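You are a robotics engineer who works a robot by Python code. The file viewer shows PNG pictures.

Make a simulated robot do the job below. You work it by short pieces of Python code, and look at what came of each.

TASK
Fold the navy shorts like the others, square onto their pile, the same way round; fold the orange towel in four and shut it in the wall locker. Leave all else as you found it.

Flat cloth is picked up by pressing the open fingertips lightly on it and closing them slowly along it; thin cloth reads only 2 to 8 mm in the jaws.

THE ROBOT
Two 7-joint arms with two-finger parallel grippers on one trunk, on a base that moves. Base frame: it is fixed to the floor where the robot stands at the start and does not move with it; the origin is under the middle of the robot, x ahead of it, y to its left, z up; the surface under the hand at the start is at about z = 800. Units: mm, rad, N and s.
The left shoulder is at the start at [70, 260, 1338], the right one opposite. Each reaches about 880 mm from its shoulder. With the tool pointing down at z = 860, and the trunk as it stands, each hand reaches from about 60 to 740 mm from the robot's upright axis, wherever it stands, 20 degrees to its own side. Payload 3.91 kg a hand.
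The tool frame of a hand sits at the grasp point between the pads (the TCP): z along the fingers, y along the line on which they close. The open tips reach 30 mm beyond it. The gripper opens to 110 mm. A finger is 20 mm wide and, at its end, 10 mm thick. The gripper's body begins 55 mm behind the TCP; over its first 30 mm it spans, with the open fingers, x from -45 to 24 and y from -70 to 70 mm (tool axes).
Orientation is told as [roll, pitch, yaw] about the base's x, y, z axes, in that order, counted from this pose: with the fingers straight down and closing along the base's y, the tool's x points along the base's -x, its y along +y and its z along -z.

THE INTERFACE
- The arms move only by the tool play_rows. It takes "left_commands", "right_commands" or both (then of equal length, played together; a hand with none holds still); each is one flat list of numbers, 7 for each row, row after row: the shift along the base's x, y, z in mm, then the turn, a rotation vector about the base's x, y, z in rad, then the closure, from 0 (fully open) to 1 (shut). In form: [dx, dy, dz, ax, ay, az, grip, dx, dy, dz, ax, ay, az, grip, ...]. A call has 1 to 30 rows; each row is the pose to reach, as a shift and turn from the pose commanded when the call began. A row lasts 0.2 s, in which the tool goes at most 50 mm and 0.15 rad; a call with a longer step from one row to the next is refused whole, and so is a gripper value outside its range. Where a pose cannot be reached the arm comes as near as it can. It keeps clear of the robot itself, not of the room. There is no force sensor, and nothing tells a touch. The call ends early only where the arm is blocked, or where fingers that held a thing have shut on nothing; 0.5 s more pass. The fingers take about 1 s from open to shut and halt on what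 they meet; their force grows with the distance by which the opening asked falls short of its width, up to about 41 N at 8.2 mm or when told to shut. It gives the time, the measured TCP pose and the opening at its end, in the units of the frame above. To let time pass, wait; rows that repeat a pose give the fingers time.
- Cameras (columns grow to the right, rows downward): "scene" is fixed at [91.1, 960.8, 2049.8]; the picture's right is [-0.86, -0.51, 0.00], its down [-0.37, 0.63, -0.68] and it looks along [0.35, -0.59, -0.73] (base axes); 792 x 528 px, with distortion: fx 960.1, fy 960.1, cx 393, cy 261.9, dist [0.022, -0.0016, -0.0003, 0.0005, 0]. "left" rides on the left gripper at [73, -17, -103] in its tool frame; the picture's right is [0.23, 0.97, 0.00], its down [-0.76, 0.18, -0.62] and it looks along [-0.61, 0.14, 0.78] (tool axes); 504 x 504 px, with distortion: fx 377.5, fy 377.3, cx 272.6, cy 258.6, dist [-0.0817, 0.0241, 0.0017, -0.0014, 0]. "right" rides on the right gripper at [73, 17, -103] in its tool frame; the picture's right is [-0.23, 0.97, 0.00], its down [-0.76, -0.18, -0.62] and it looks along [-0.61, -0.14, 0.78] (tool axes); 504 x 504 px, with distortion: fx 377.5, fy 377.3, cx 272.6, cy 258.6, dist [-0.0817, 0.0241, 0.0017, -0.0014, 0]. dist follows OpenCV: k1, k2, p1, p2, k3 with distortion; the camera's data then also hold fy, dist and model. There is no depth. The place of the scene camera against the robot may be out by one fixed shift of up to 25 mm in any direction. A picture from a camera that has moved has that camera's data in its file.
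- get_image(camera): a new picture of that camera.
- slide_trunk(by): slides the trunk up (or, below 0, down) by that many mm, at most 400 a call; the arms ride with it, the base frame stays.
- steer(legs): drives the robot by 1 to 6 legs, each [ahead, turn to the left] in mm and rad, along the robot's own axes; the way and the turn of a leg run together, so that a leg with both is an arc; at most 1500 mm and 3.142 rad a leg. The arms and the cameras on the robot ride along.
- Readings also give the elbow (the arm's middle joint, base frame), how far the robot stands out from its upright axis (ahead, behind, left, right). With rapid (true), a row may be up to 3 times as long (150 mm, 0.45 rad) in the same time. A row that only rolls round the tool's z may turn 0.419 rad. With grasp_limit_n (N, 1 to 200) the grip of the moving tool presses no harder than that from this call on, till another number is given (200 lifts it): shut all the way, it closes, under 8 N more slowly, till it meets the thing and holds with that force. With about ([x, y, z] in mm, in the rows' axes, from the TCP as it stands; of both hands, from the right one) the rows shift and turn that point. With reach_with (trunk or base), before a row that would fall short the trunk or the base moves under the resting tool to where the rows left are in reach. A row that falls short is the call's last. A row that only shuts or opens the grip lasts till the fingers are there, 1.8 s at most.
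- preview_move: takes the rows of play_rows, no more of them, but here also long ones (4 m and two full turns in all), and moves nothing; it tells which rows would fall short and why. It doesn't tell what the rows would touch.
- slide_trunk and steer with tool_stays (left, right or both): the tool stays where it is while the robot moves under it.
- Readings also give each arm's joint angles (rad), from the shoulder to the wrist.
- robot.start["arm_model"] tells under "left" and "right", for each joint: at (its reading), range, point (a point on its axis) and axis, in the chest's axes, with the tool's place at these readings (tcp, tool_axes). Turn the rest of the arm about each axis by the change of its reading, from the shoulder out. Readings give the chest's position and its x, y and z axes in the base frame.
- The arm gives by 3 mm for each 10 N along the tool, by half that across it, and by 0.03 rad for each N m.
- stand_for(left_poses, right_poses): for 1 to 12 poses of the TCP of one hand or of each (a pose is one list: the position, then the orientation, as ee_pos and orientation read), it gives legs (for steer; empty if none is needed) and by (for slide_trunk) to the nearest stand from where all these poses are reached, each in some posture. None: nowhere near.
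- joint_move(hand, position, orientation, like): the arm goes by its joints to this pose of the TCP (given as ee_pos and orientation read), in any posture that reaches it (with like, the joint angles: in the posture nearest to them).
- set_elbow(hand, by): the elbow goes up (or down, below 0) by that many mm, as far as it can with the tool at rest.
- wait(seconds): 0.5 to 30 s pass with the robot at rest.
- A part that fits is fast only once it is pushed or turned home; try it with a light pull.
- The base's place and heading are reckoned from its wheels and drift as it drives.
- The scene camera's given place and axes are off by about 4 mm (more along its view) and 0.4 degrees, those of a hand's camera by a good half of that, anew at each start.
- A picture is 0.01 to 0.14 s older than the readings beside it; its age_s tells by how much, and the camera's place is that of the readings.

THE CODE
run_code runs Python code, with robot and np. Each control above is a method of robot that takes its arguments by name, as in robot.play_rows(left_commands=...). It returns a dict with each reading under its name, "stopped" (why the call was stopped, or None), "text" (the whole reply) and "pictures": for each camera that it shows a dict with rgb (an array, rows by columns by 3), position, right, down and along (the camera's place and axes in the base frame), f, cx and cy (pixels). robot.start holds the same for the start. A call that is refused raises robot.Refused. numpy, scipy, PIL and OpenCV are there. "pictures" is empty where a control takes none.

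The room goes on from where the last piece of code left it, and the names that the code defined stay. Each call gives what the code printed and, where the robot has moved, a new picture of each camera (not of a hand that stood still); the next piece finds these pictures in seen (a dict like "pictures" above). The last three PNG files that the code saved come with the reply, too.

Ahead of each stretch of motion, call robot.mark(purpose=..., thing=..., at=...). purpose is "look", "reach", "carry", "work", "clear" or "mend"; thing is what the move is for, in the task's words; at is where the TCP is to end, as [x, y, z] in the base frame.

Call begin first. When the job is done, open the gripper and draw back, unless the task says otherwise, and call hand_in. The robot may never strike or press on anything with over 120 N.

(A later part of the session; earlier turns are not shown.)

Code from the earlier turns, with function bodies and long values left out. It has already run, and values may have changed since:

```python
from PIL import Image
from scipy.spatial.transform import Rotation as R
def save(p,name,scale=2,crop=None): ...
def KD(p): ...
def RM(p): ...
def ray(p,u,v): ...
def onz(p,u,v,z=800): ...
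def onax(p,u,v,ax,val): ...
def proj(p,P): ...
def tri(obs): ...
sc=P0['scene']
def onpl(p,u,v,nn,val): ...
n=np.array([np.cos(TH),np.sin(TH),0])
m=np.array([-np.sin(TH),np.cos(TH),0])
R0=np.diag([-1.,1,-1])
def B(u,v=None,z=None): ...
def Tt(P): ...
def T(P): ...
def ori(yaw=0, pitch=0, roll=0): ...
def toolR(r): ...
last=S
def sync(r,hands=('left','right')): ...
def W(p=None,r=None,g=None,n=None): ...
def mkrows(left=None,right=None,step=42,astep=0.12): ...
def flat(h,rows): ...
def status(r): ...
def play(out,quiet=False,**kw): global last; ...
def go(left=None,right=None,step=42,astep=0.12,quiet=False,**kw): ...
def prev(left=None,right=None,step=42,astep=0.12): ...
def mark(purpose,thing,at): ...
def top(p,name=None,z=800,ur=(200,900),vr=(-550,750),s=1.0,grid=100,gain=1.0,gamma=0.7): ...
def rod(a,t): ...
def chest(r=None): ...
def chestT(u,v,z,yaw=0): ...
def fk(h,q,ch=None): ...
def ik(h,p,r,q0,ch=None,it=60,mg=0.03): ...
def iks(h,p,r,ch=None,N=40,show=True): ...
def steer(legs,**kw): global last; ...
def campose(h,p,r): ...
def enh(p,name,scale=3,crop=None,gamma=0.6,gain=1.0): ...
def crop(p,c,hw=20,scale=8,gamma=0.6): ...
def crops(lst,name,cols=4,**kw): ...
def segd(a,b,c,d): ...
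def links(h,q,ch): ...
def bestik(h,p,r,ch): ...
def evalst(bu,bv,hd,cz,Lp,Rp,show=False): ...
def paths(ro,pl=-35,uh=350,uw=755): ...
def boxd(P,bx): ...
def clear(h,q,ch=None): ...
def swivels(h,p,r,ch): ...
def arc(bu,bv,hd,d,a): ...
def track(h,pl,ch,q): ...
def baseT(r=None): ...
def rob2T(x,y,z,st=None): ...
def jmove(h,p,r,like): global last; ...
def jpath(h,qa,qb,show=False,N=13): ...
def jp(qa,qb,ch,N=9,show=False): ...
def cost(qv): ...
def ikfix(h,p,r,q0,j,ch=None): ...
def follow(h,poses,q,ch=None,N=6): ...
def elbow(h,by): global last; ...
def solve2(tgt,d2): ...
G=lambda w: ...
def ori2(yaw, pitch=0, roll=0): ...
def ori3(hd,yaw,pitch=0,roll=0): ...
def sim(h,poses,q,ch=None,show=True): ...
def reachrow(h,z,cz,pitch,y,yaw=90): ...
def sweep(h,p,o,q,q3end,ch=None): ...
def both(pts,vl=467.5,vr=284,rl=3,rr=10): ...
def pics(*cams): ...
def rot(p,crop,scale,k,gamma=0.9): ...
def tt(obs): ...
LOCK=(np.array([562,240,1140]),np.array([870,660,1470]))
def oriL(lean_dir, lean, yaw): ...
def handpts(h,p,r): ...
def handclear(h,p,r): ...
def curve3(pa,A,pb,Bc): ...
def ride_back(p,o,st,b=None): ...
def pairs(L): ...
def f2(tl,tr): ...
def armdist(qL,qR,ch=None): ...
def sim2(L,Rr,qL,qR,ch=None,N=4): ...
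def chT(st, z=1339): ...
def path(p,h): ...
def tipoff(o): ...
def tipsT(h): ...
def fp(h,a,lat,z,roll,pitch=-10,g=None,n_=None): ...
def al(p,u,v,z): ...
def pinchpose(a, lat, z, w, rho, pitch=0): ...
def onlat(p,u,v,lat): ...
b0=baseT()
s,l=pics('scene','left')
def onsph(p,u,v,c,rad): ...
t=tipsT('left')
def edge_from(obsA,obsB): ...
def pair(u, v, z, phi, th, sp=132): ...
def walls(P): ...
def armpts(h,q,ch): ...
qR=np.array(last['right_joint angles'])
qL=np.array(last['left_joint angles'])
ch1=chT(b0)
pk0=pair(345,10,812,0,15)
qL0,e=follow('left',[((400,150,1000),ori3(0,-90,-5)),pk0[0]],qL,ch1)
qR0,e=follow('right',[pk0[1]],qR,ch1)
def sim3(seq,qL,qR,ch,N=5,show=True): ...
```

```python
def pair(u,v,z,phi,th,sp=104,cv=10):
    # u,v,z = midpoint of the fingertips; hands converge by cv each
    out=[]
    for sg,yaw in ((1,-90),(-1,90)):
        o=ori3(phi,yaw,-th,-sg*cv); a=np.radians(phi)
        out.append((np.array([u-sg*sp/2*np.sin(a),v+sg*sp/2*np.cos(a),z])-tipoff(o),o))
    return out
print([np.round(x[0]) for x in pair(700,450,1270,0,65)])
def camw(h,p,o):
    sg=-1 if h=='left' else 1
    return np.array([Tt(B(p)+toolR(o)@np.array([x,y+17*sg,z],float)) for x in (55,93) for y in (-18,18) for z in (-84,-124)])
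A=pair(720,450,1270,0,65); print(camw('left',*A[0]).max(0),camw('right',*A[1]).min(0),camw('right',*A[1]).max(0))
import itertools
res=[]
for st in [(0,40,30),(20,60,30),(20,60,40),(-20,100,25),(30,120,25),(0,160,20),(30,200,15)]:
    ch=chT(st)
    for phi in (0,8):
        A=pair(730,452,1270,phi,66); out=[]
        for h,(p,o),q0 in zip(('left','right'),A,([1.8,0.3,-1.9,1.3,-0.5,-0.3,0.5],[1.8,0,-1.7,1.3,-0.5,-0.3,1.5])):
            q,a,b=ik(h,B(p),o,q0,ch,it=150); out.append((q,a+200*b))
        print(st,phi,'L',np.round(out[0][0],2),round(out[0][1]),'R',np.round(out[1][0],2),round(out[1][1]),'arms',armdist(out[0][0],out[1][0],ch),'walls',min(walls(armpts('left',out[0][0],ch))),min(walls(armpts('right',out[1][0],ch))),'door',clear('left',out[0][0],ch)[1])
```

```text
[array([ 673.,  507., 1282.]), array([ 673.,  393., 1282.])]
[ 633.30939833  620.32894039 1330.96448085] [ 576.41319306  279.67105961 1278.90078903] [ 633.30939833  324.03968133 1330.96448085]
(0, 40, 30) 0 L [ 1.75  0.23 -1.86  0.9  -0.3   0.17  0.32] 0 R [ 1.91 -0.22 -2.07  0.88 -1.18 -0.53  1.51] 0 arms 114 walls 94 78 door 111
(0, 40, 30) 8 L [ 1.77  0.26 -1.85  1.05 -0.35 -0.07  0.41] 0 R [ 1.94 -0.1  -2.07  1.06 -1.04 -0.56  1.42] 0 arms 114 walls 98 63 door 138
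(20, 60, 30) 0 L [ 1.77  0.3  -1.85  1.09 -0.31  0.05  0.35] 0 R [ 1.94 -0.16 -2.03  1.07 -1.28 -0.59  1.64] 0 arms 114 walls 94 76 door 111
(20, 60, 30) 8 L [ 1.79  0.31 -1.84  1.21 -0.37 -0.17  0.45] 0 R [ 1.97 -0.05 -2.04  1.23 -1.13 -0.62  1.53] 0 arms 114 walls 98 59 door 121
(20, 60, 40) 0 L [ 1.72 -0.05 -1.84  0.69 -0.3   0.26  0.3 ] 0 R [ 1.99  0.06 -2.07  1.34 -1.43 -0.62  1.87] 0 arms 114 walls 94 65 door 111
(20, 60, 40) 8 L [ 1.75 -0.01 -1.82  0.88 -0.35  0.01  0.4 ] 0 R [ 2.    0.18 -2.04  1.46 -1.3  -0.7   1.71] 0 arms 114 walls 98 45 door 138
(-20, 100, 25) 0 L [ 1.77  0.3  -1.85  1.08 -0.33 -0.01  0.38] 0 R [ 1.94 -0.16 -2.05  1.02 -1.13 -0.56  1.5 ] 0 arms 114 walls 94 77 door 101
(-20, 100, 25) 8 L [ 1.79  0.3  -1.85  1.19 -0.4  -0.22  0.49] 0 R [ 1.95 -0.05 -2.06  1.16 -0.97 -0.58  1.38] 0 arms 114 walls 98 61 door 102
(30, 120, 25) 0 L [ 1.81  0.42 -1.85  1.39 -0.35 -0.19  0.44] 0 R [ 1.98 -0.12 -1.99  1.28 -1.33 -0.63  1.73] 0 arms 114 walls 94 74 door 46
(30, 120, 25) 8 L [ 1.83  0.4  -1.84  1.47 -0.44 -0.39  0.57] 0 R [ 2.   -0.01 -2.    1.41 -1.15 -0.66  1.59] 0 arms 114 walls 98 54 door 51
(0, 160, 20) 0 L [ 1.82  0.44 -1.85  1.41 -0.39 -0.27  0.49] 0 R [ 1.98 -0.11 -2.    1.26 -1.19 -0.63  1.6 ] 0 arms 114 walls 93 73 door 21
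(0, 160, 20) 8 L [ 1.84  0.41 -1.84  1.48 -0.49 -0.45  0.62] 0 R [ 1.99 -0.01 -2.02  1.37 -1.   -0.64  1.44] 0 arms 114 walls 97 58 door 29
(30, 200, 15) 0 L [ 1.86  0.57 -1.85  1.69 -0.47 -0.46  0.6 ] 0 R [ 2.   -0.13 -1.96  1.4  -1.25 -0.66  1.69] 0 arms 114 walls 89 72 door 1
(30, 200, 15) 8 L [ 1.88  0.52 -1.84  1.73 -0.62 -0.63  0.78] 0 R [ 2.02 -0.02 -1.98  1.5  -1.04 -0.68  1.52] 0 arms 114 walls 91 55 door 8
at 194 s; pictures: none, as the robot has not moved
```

```python
o=ori3(2,-90,-3)
L=[W((470,230,1120),o,None,6),W((478,110,985),o,None,6),W((472,65,962),o,None,3),W((462,15,945),o,None,4)]
q=sim('left',[(Tt(w['p']),w['r']) for w in L],qL)
r=prev(L)
if 'every row' in r['text']:
    mark('mend','orange towel',(462,15,945))
    r=go(L)
```

```text
l [ 470.  230. 1120.] [ 1.91  0.29 -2.09  1.44 -1.17  0.33  1.14] 0 elbow [ 281.  382. 1450.] (94, 306)
   l [478. 110. 985.] [ 1.63 -0.03 -2.14  1.13 -1.05  0.24  1.21] 0 elbow [ 310.  265. 1347.] (160, 418)
   l [472.  65. 962.] [ 1.57 -0.14 -2.16  1.01 -1.04  0.25  1.23] 0 elbow [ 305.  221. 1324.] (202, 458)
   l [462.  15. 945.] [ 1.52 -0.28 -2.18  0.86 -1.05  0.29  1.24] 0 elbow [ 291.  171. 1304.] (251, 477)
19 rows; every row is in reach
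left tcp [461.5  15.4 944.9] ypr [-88.    0.1   2.9] w 8.4 elbow [ 292.   172.6 1301. ] q [1.511, -0.276, -2.154, 0.848, -1.073, 0.269, 1.216]
right tcp [ 314.1 -107.3  912.5] ypr [45.6 -8.1 -0.2] w 54.0 elbow [ 310.1 -347.4 1273. ] q [1.422, 0.417, -2.005, 1.95, -1.042, -0.401, 2.278]
t 197.9 base [-125.5, 0.6, 0.188] chest z 1338.8 stopped None
at 198 s; pictures: scene, left
```

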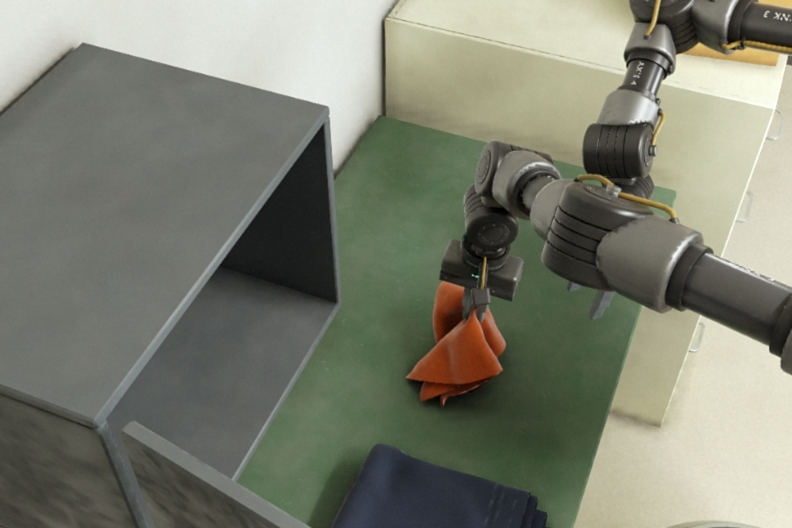

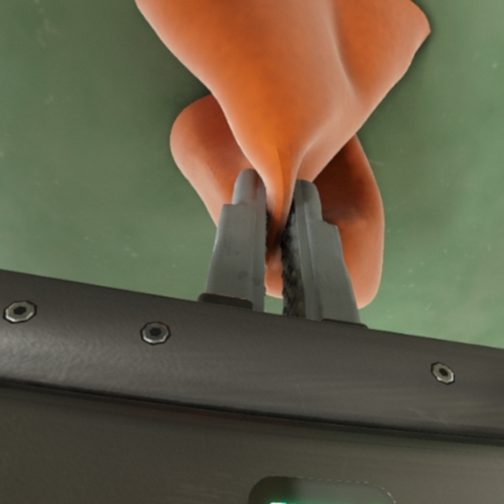

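```python
s,l,r_=pics('scene','left','right')
enh(s,'s.png',7,(390,270,530,420),0.7); enh(l,'l.png',3,(110,0,450,340),0.7); enh(r_,'r.png',2,None,0.7)
t=tipsT('left'); print(t,proj(s,B(t)[None]))
for uv in ((405,377),(421,401),(443,405),(502,370)): print(uv,np.round(Tt(onz(s,*uv,805))-t-[8,4,0]),onsph(s,*uv,t+[8,4,30],116))
print(tt([(s,405,377),(l,430,28)]))
```

```text
[462.99174005  15.49626387 914.93906647] [[478.50711953 316.98644145]]
(405, 377) [  83.   69. -110.] ['miss', [64.0, 120.0, -65.0]]
(421, 401) [  43.  102. -110.] ['miss', [30.0, 139.0, -84.0]]
(443, 405) [   9.   96. -110.] ['miss', [-2.0, 131.0, -87.0]]
(502, 370) [ -55.   -3. -110.] [[-74.0, 88.0, -17.0], [-63.0, 32.0, -92.0]]
([551.5, 86.3, 799.2], [4.4, 4.4])
at 198 s; pictures: s.png, l.png, r.png
```

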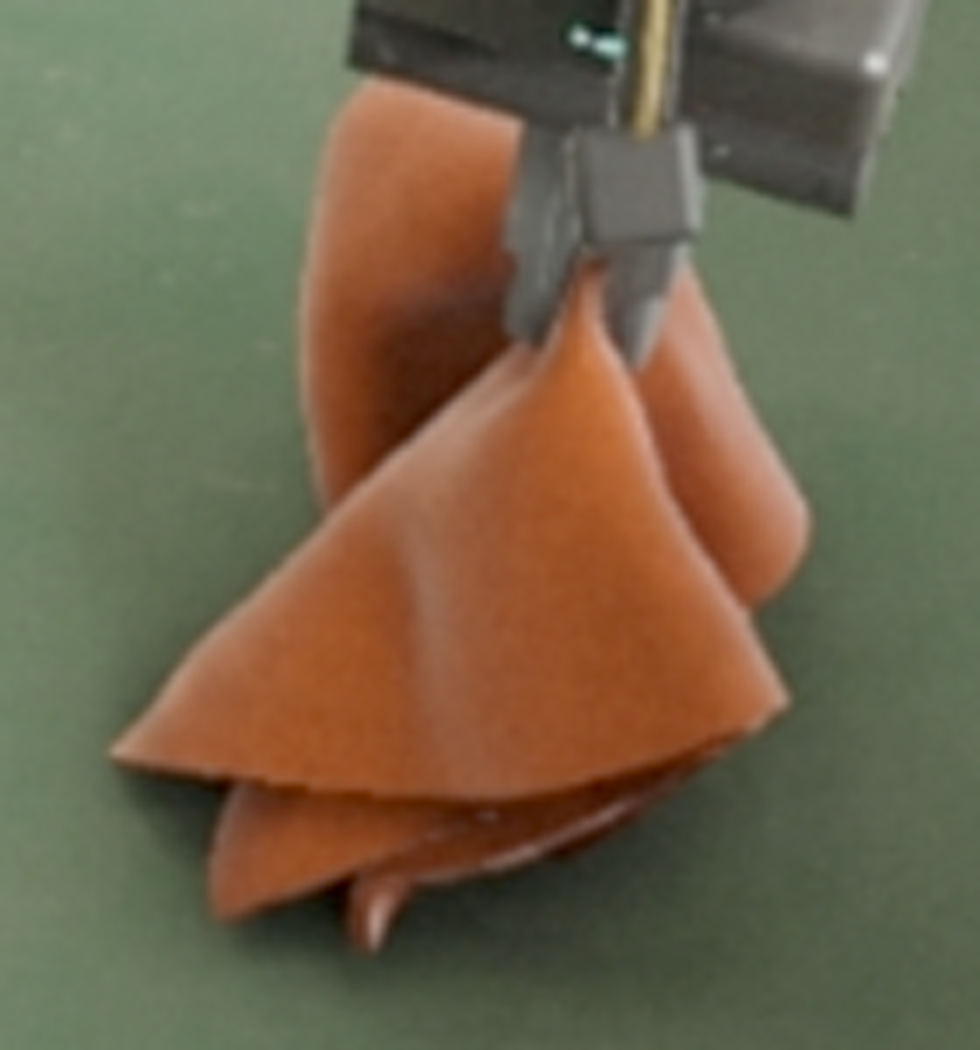

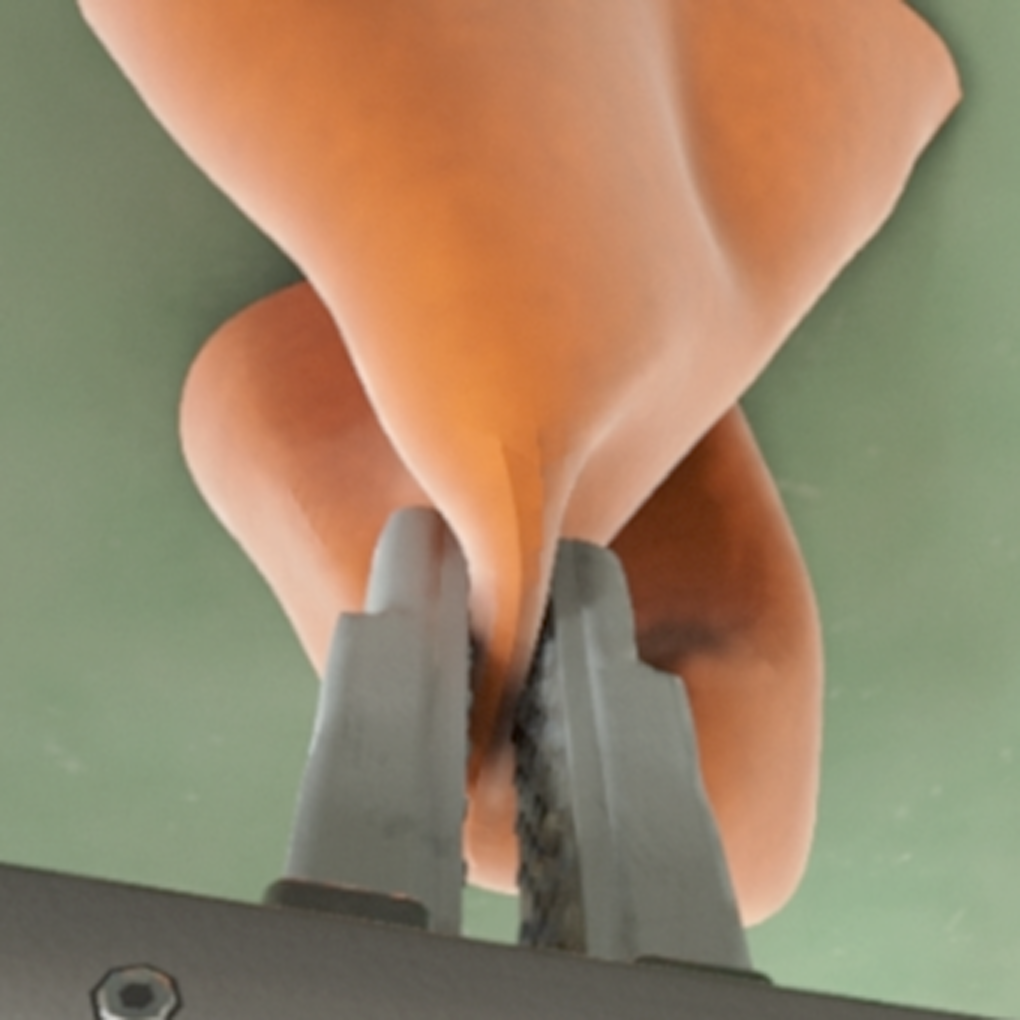

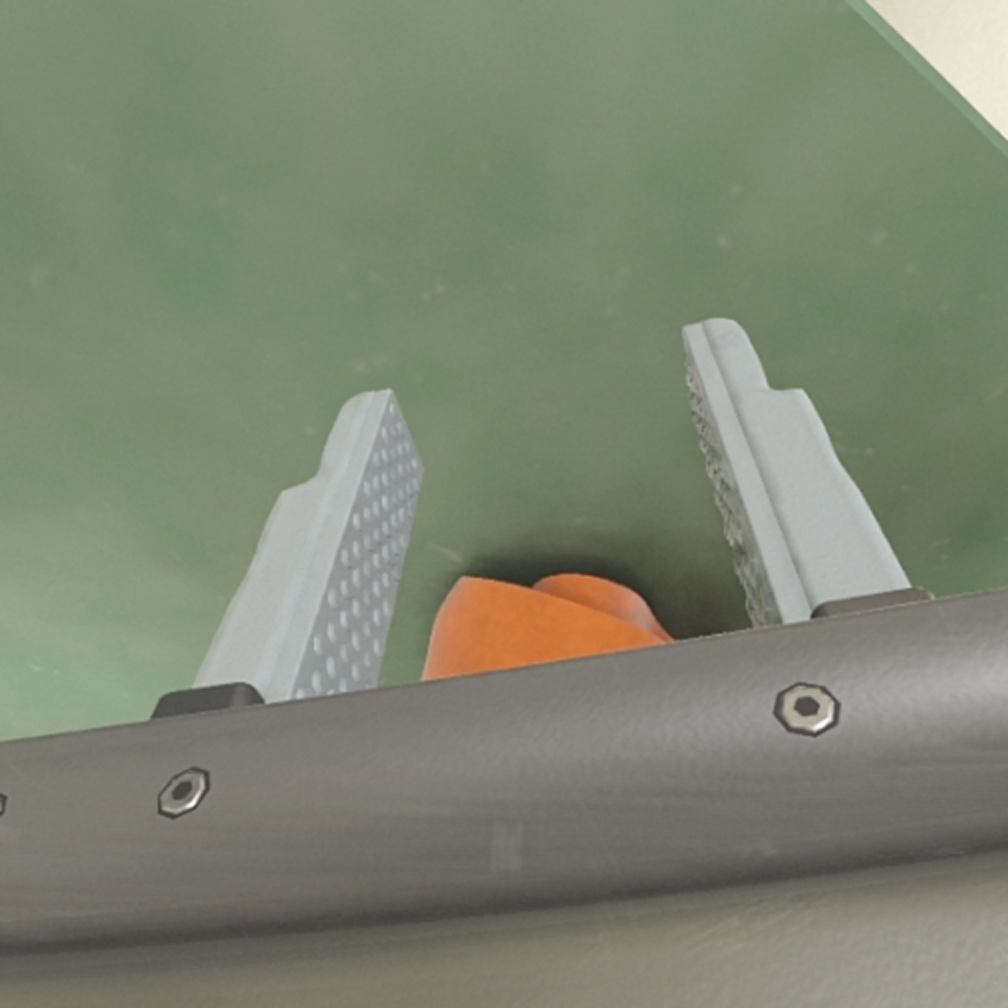

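```python
for uv in ((232,289),(268,293),(288,287),(335,320),(212,338)):
    print(uv,[np.round(Tt(onz(r_,*uv,z))-t).tolist() for z in (803,820,840)])
print('right closed end',onsph(l,366,303,t+[0,0,30],116),onsph(s,441,282,t+[8,4,30],116))
print('right wing outer',tt([(s,433,322),(l,383,215)]),np.round(t))
print('bulge',tt([(s,505,345),(l,170,140)]))
print('left closed end',tt([(s,502,370),(l,135,0)]))
```

```text
(232, 289) [[2.0, -64.0, -112.0], [-17.0, -73.0, -95.0], [-40.0, -84.0, -75.0]]
(268, 293) [[-9.0, -35.0, -112.0], [-27.0, -46.0, -95.0], [-48.0, -60.0, -75.0]]
(288, 287) [[-24.0, -24.0, -112.0], [-41.0, -37.0, -95.0], [-61.0, -52.0, -75.0]]
(335, 320) [[-6.0, 42.0, -112.0], [-24.0, 24.0, -95.0], [-46.0, 2.0, -75.0]]
(212, 338) [[80.0, -44.0, -112.0], [54.0, -55.0, -95.0], [24.0, -68.0, -75.0]]
right closed end [[-21.0, 64.0, 94.0], [78.0, -69.0, -52.0]] [[36.0, 56.0, 95.0], [76.0, -69.0, -53.0]]
right wing outer ([548.6, -16.1, 837.6], [6.2, 6.2]) [463.  15. 915.]
bulge ([416.0, 8.5, 861.6], [2.2, 2.2])
left closed end ([401.2, 68.9, 879.6], [4.0, 4.0])
at 198 s; pictures: none, as the robot has not moved
```

```python
def pair(u,v,z,phi,th,sp=172,cv=0,yl=90,yr=90):
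    out=[]
    for sg,yaw in ((1,yl),(-1,yr)):
        o=ori3(phi,yaw,-th,-sg*cv); a=np.radians(phi)
        out.append((np.array([u-sg*sp/2*np.sin(a),v+sg*sp/2*np.cos(a),z])-tipoff(o),o))
    return out
def evalp(st,A,cz=1340,q3l=-2.1,q3r=-2.0,y7=-2.6,show=True):
    ch=chT(st,cz); out=[]
    for h,(p,o),q0 in zip(('left','right'),A,([1.9,0.3,q3l,1.2,-0.4,-0.1,y7],[1.9,-0.1,q3r,1.1,-1.0,-0.5,1.5])):
        q,a,b=ik(h,B(p),o,q0,ch,it=150); out.append((q,a+200*b))
    wl=walls(armpts('left',out[0][0],ch)); wr=walls(armpts('right',out[1][0],ch))
    el=fk('left',out[0][0],ch)[2][3]; e=Tt(el); a=np.array([560,650.]); b=np.array([175,708.]); tt_=np.clip((e[:2]-a)@(b-a)/((b-a)@(b-a)),0,1); de=np.linalg.norm(e[:2]-a-tt_*(b-a))
    if show: print(st,'L',np.round(out[0][0],2),round(out[0][1]),'R',np.round(out[1][0],2),round(out[1][1]),'arms',armdist(out[0][0],out[1][0],ch),'walls',min(wl),min(wr),'door',clear('left',out[0][0],ch)[1],round(de))
    return out
for st in [(0,40,30),(20,60,30),(20,60,22),(-20,100,25),(40,40,30)]:
    for phi in (0,8):
        print('phi',phi,end=' '); evalp(st,pair(715,478,1270,phi,66))
    print('  low',end=' '); evalp(st,pair(630,470,1185,4,50))
```

```text
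phi 0 (0, 40, 30) L [ 1.83  0.27 -2.06  0.98 -0.23  0.04 -2.68] 0 R [ 1.83 -0.37 -1.97  0.54 -1.34 -0.59  1.39] 0 arms 172 walls 74 90 door 86 151
phi 8 (0, 40, 30) L [ 1.87  0.28 -2.06  1.11 -0.32 -0.17 -2.57] 0 R [ 1.91 -0.25 -2.09  0.85 -1.23 -0.51  1.48] 0 arms 172 walls 97 82 door 106 151
  low (0, 40, 30) L [ 1.89  0.39 -2.12  1.34 -0.48 -0.08 -2.54] 0 R [ 1.86 -0.29 -1.98  0.96 -1.44 -0.36  1.7 ] 0 arms 172 walls 114 121 door 98 128
phi 0 (20, 60, 30) L [ 1.87  0.33 -2.06  1.15 -0.25 -0.07 -2.65] 0 R [ 1.92 -0.32 -2.07  0.83 -1.44 -0.49  1.66] 0 arms 172 walls 74 94 door 86 118
phi 8 (20, 60, 30) L [ 1.9   0.32 -2.06  1.27 -0.35 -0.27 -2.53] 0 R [ 1.95 -0.19 -2.04  1.04 -1.33 -0.57  1.61] 0 arms 172 walls 97 80 door 106 120
  low (20, 60, 30) L [ 1.92  0.42 -2.11  1.47 -0.5  -0.17 -2.5 ] 0 R [ 1.94 -0.27 -2.07  1.18 -1.43 -0.27  1.9 ] 0 arms 171 walls 114 121 door 99 100
phi 0 (20, 60, 22) L [ 1.93  0.56 -2.1   1.36 -0.27 -0.18 -2.64] 0 R [ 1.63 -0.37 -1.22  0.61 -1.14 -1.32  0.85] 0 arms 172 walls 74 54 door 86 86
phi 8 (20, 60, 22) L [ 1.96  0.55 -2.1   1.46 -0.38 -0.37 -2.51] 0 R [ 1.87 -0.37 -1.93  0.76 -1.22 -0.59  1.35] 0 arms 172 walls 97 78 door 91 91
  low (20, 60, 22) L [ 1.98  0.64 -2.15  1.64 -0.54 -0.26 -2.48] 0 R [ 1.83 -0.37 -1.85  0.97 -1.44 -0.46  1.64] 14 arms 179 walls 114 109 door 74 74
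phi 0 (-20, 100, 25) L [ 1.87  0.33 -2.07  1.15 -0.29 -0.13 -2.61] 0 R [ 1.9  -0.31 -2.06  0.79 -1.32 -0.51  1.53] 0 arms 172 walls 74 94 door 86 95
phi 8 (-20, 100, 25) L [ 1.9   0.32 -2.06  1.25 -0.4  -0.32 -2.48] 0 R [ 1.94 -0.19 -2.07  1.   -1.18 -0.54  1.48] 0 arms 172 walls 97 81 door 100 100
  low (-20, 100, 25) L [ 1.92  0.42 -2.1   1.47 -0.55 -0.22 -2.43] 0 R [ 1.87 -0.22 -1.93  1.12 -1.43 -0.42  1.71] 0 arms 172 walls 114 121 door 77 77
phi 0 (40, 40, 30) L [ 1.88  0.4  -2.07  1.22 -0.24 -0.07 -2.67] 0 R [ 1.91 -0.37 -2.07  0.78 -1.44 -0.49  1.65] 7 arms 175 walls 74 92 door 86 120
phi 8 (40, 40, 30) L [ 1.91  0.39 -2.07  1.33 -0.33 -0.27 -2.55] 0 R [ 1.94 -0.26 -2.03  0.97 -1.35 -0.55  1.61] 0 arms 172 walls 97 80 door 106 123
  low (40, 40, 30) L [ 1.93  0.49 -2.12  1.52 -0.49 -0.17 -2.53] 0 R [ 1.95 -0.35 -2.09  1.11 -1.42 -0.22  1.9 ] 0 arms 172 walls 114 121 door 98 105
at 198 s; pictures: none, as the robot has not moved
```

```python
qL=np.array(last['left_joint angles'])
L=[W((432,10,938),ori3(2,-115,-5),None,5),W((400,2,922),ori3(2,-122,-8),None,4)]
q=sim('left',[(Tt(w['p']),w['r']) for w in L],qL)
print(np.linalg.norm(Tt(last['right_ee_pos'])-[400,2,912]))
r=prev(L)
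if 'every row' in r['text']:
    mark('mend','orange towel',(400,2,922))
    r=go(L)
    s=pics('scene')[0]; enh(s,'s.png',6,(390,270,570,420),0.7)
```

```text
l [432.  10. 938.] [ 1.56 -0.24 -2.2   1.1  -0.98  0.18  0.98] 0 elbow [ 297.  185. 1317.] (259, 473)
   l [400.   2. 922.] [ 1.56 -0.24 -2.22  1.26 -0.95  0.03  0.99] 0 elbow [ 297.  186. 1315.] (269, 472)
139.02988695872705
9 rows; every row is in reach
left tcp [398.5   2.3 922.7] ypr [-119.8    4.4    6.7] w 8.4 elbow [ 297.9  192.  1306. ] q [1.527, -0.222, -2.152, 1.251, -1.005, -0.01, 0.956]
right tcp [ 314.  -107.6  912.5] ypr [45.6 -8.2 -0.1] w 54.0 elbow [ 310.1 -347.4 1273. ] q [1.422, 0.417, -2.005, 1.95, -1.042, -0.401, 2.278]
t 200.6 base [-125.5, 0.6, 0.188] chest z 1338.8 stopped None
at 201 s; pictures: scene, left, s.png
```

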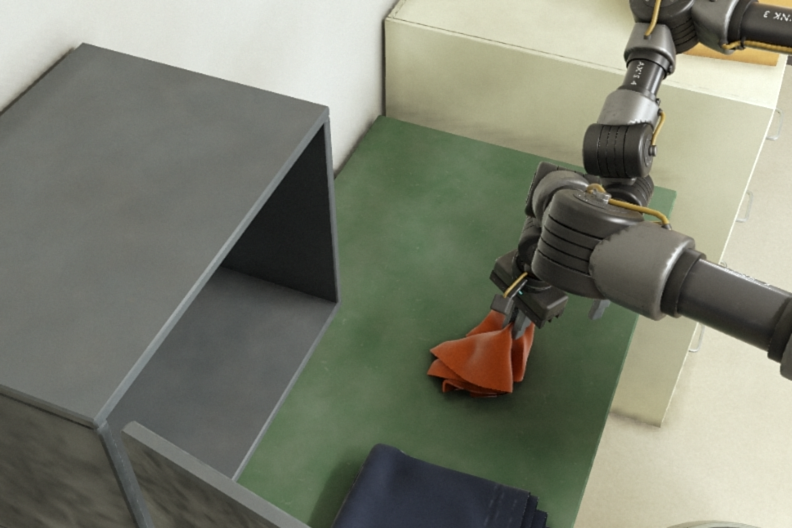

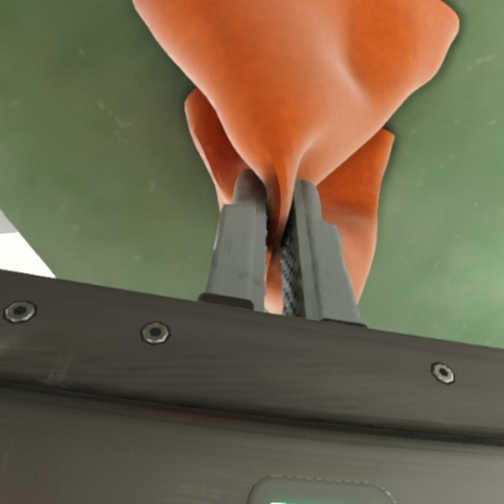

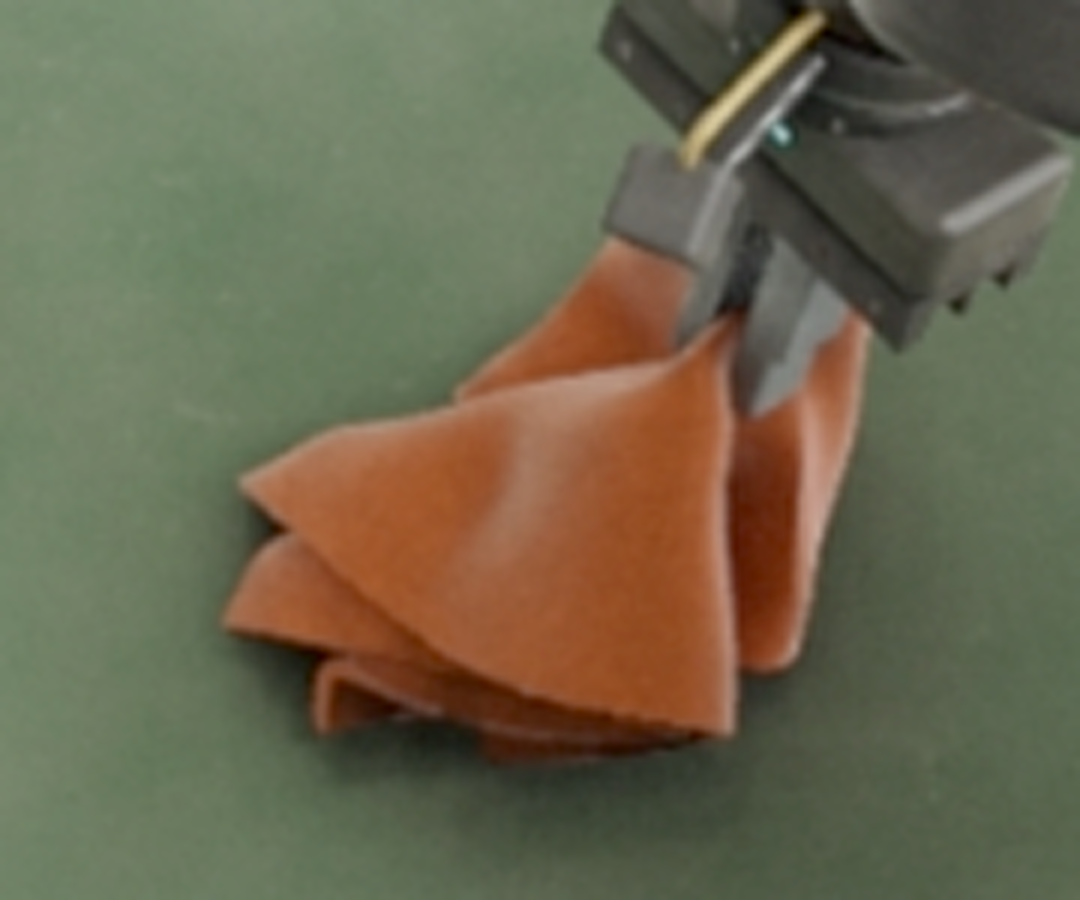

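```python
s,l,r_=pics('scene','left','right')
enh(l,'l.png',3,(110,0,480,340),0.7); enh(r_,'r.png',2,None,0.7)
t=tipsT('left'); print(t,proj(s,B(t)[None]))
for uv in ((429.5,350),(427,374),(444,392),(471,396),(512,392),(518,381),(466,336)): print(uv,np.round(Tt(onz(s,*uv,805))-t-[8,4,0]),onsph(s,*uv,t+[8,4,30],116))
for uv in ((394,132),(195,88),(458,25)): print('l',uv,np.round(Tt(onz(l,*uv,805))-t))
```

```text
[402.69839447   2.58945279 892.99338422] [[517.40300399 331.49927432]]
(429.5, 350) [127.  16. -88.] ['miss', [105.0, 79.0, -32.0]]
(427, 374) [113.  63. -88.] ['miss', [98.0, 108.0, -52.0]]
(444, 392) [ 76.  85. -88.] ['miss', [66.0, 119.0, -68.0]]
(471, 396) [ 34.  76. -88.] ['miss', [26.0, 109.0, -70.0]]
(512, 392) [-23.  45. -88.] [[-34.0, 106.0, -31.0], [-26.0, 61.0, -95.0]]
(518, 381) [-25.  21. -88.] [[-40.0, 109.0, 2.0], [-26.0, 27.0, -110.0]]
(466, 336) [ 81. -34. -88.] [[46.0, 95.0, 48.0], [75.0, -11.0, -88.0]]
l (394, 132) [ 84. -29. -88.]
l (195, 88) [-22.  34. -88.]
l (458, 25) [128.  21. -88.]
at 201 s; pictures: l.png, r.png
```

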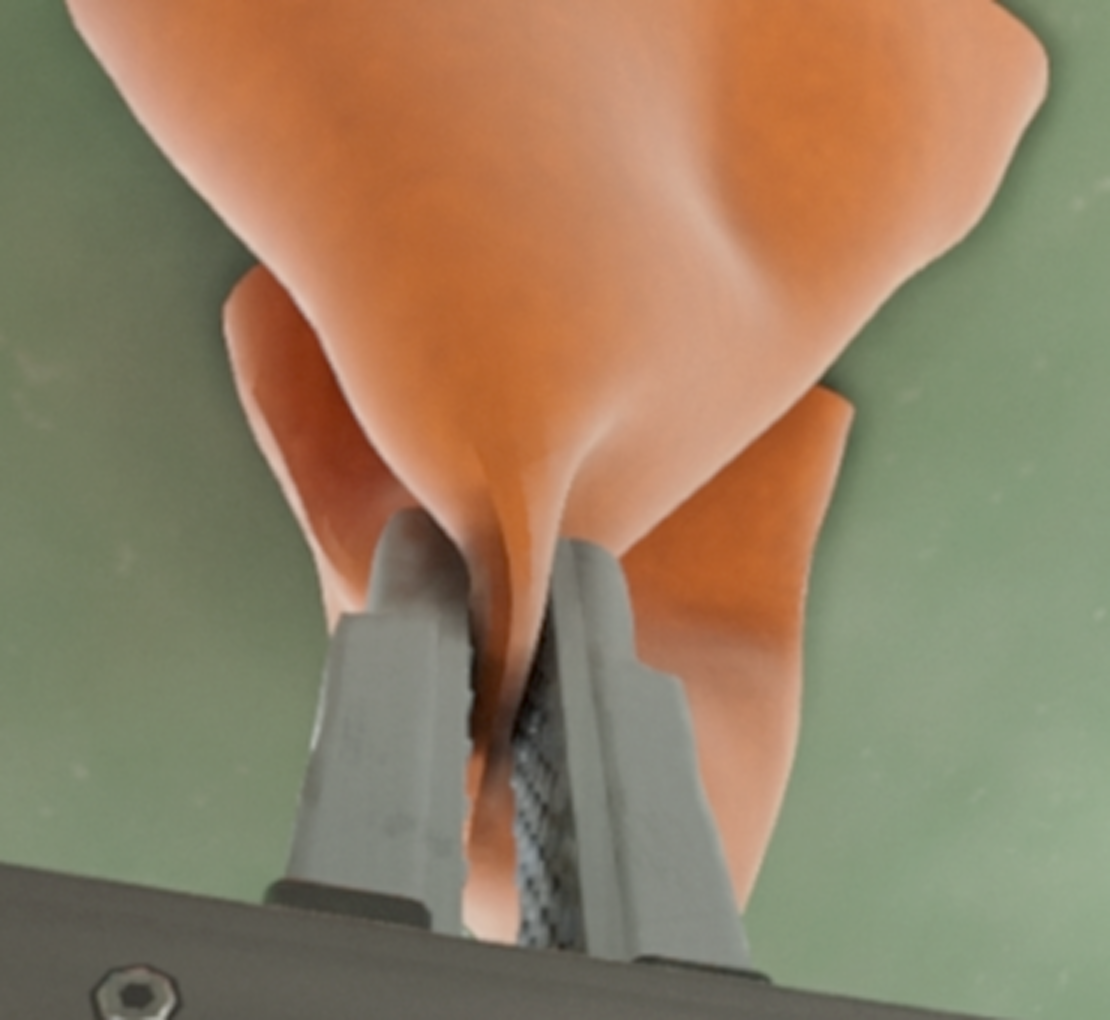

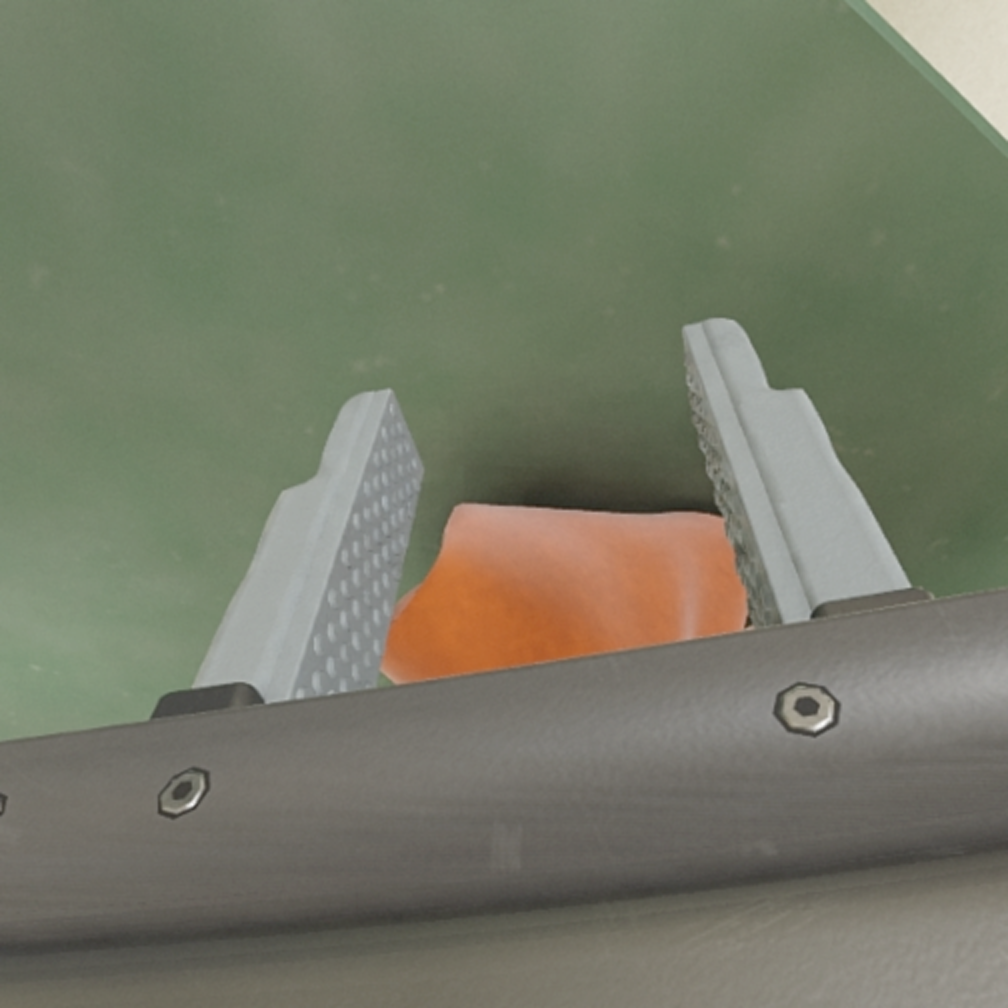

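```python
qL=np.array(last['left_joint angles']); qR=np.array(last['right_joint angles'])
def tp(p,o): return np.array(p,float)-tipoff(o)
oa=ori3(2,-115,-10); ob=ori3(2,-100,-15); oc=ori3(2,-95,-18)
L=[W(tp((360,-2,862),oa),oa,None,4),W(tp((315,-8,838),ob),ob,None,4),W(tp((278,-12,822),oc),oc,None,4)]
Rr=[W((315,-165,908),ori3(0,55,-8,3),None,4),W((312,-185,900),ori3(0,70,-8,5),None,4),W((308,-190,895),ori3(0,85,-8,6),None,4)]
_=sim2([(Tt(w['p']),w['r']) for w in L],[(Tt(w['p']),w['r']) for w in Rr],qL,qR)
r=prev(L,Rr)
if 'every row' in r['text']:
    mark('mend','orange towel',Tt(L[-1]['p']))
    r=go(L,Rr)
    s=pics('scene')[0]; enh(s,'s.png',6,(440,290,640,440),0.7)
```

```text
L [355.  -2. 892.] [ 1.45 -0.22 -2.14  1.37 -1.02 -0.19  1.18] 0 [ 294.  193. 1280.] (272, 470)
R [ 315. -165.  908.] [ 1.44  0.53 -2.07  2.   -1.02 -0.46  2.04] 0 [ 295. -389. 1280.] d 143
L [307.  -8. 867.] [ 1.36 -0.24 -2.13  1.49 -1.09 -0.43  1.58] 0 [ 286.  186. 1247.] (282, 474)
R [ 312. -185.  900.] [ 1.43  0.61 -2.1   2.01 -0.93 -0.47  1.67] 0 [ 281. -416. 1278.] d 168
L [269. -12. 851.] [ 1.29 -0.28 -2.16  1.56 -1.16 -0.56  1.79] 0 [ 274.  171. 1224.] (296, 479)
R [ 308. -190.  895.] [ 1.43  0.63 -2.13  2.01 -0.87 -0.47  1.37] 0 [ 277. -423. 1278.] d 178
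12 rows; every row is in reach
left tcp [268.3 -11.8 851.5] ypr [-93.2   1.7  17.8] w 8.4 elbow [ 272.9  180.5 1211. ] q [1.25, -0.248, -2.093, 1.552, -1.211, -0.606, 1.747]
right tcp [ 306.9 -188.5  896. ] ypr [85.7 -6.7 -7.5] w 54.0 elbow [ 276.9 -422.4 1278. ] q [1.428, 0.63, -2.121, 2.019, -0.88, -0.476, 1.381]
t 204.7 base [-125.5, 0.6, 0.188] chest z 1339.3 stopped None
at 205 s; pictures: scene, right, left, s.png
```

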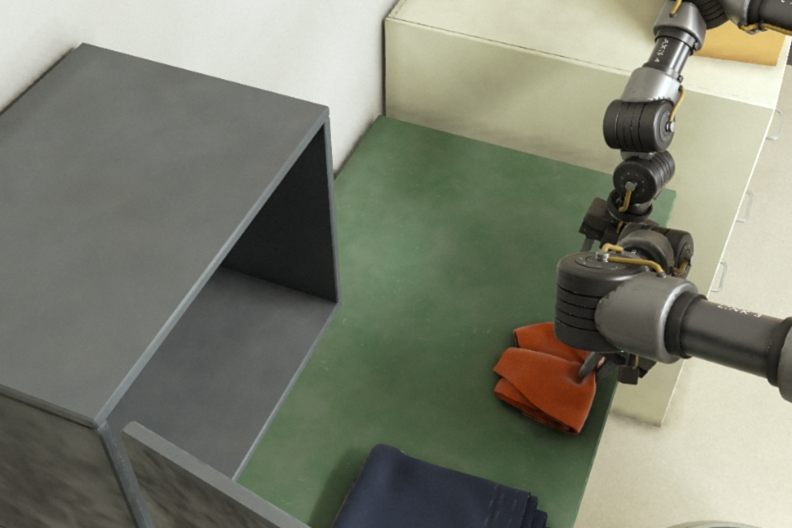

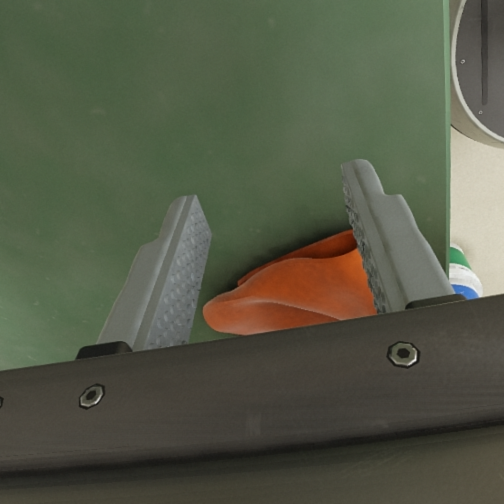

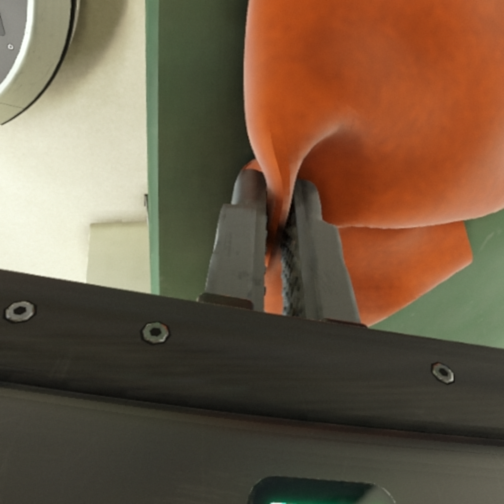

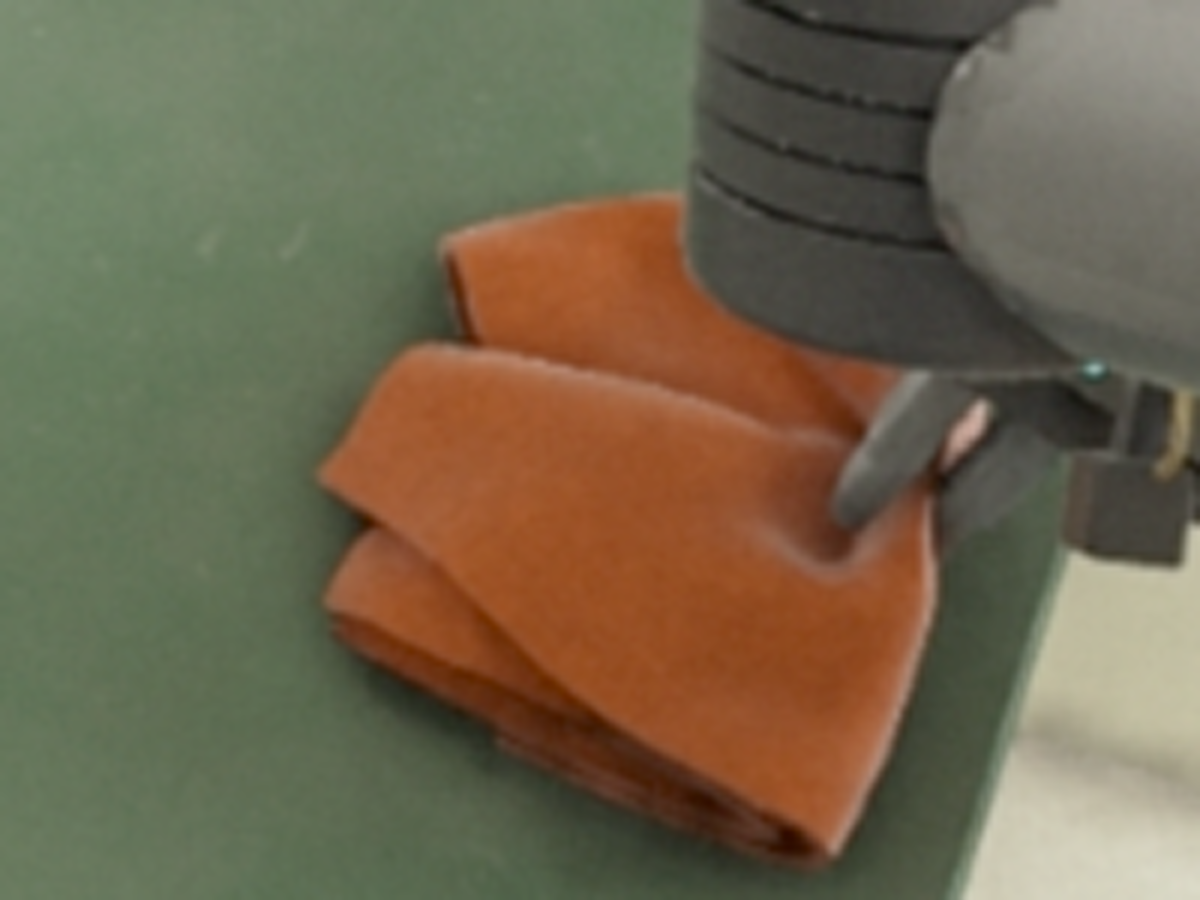

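```python
s,l,r_=pics('scene','left','right')
a=top(s,None,815,(210,470),(-160,150),2.0,20); b=top(l,None,815,(210,470),(-160,150),2.0,20); c=top(r_,None,815,(210,470),(-160,150),2.0,20)
Image.fromarray(np.vstack([np.hstack([a,b]),np.hstack([c,c*0])])).save('t.png')
enh(r_,'r.png',4,(180,180,440,360),0.7); enh(l,'l.png',3,(200,0,504,340),0.7)
```

```text
at 205 s; pictures: t.png, r.png, l.png
```

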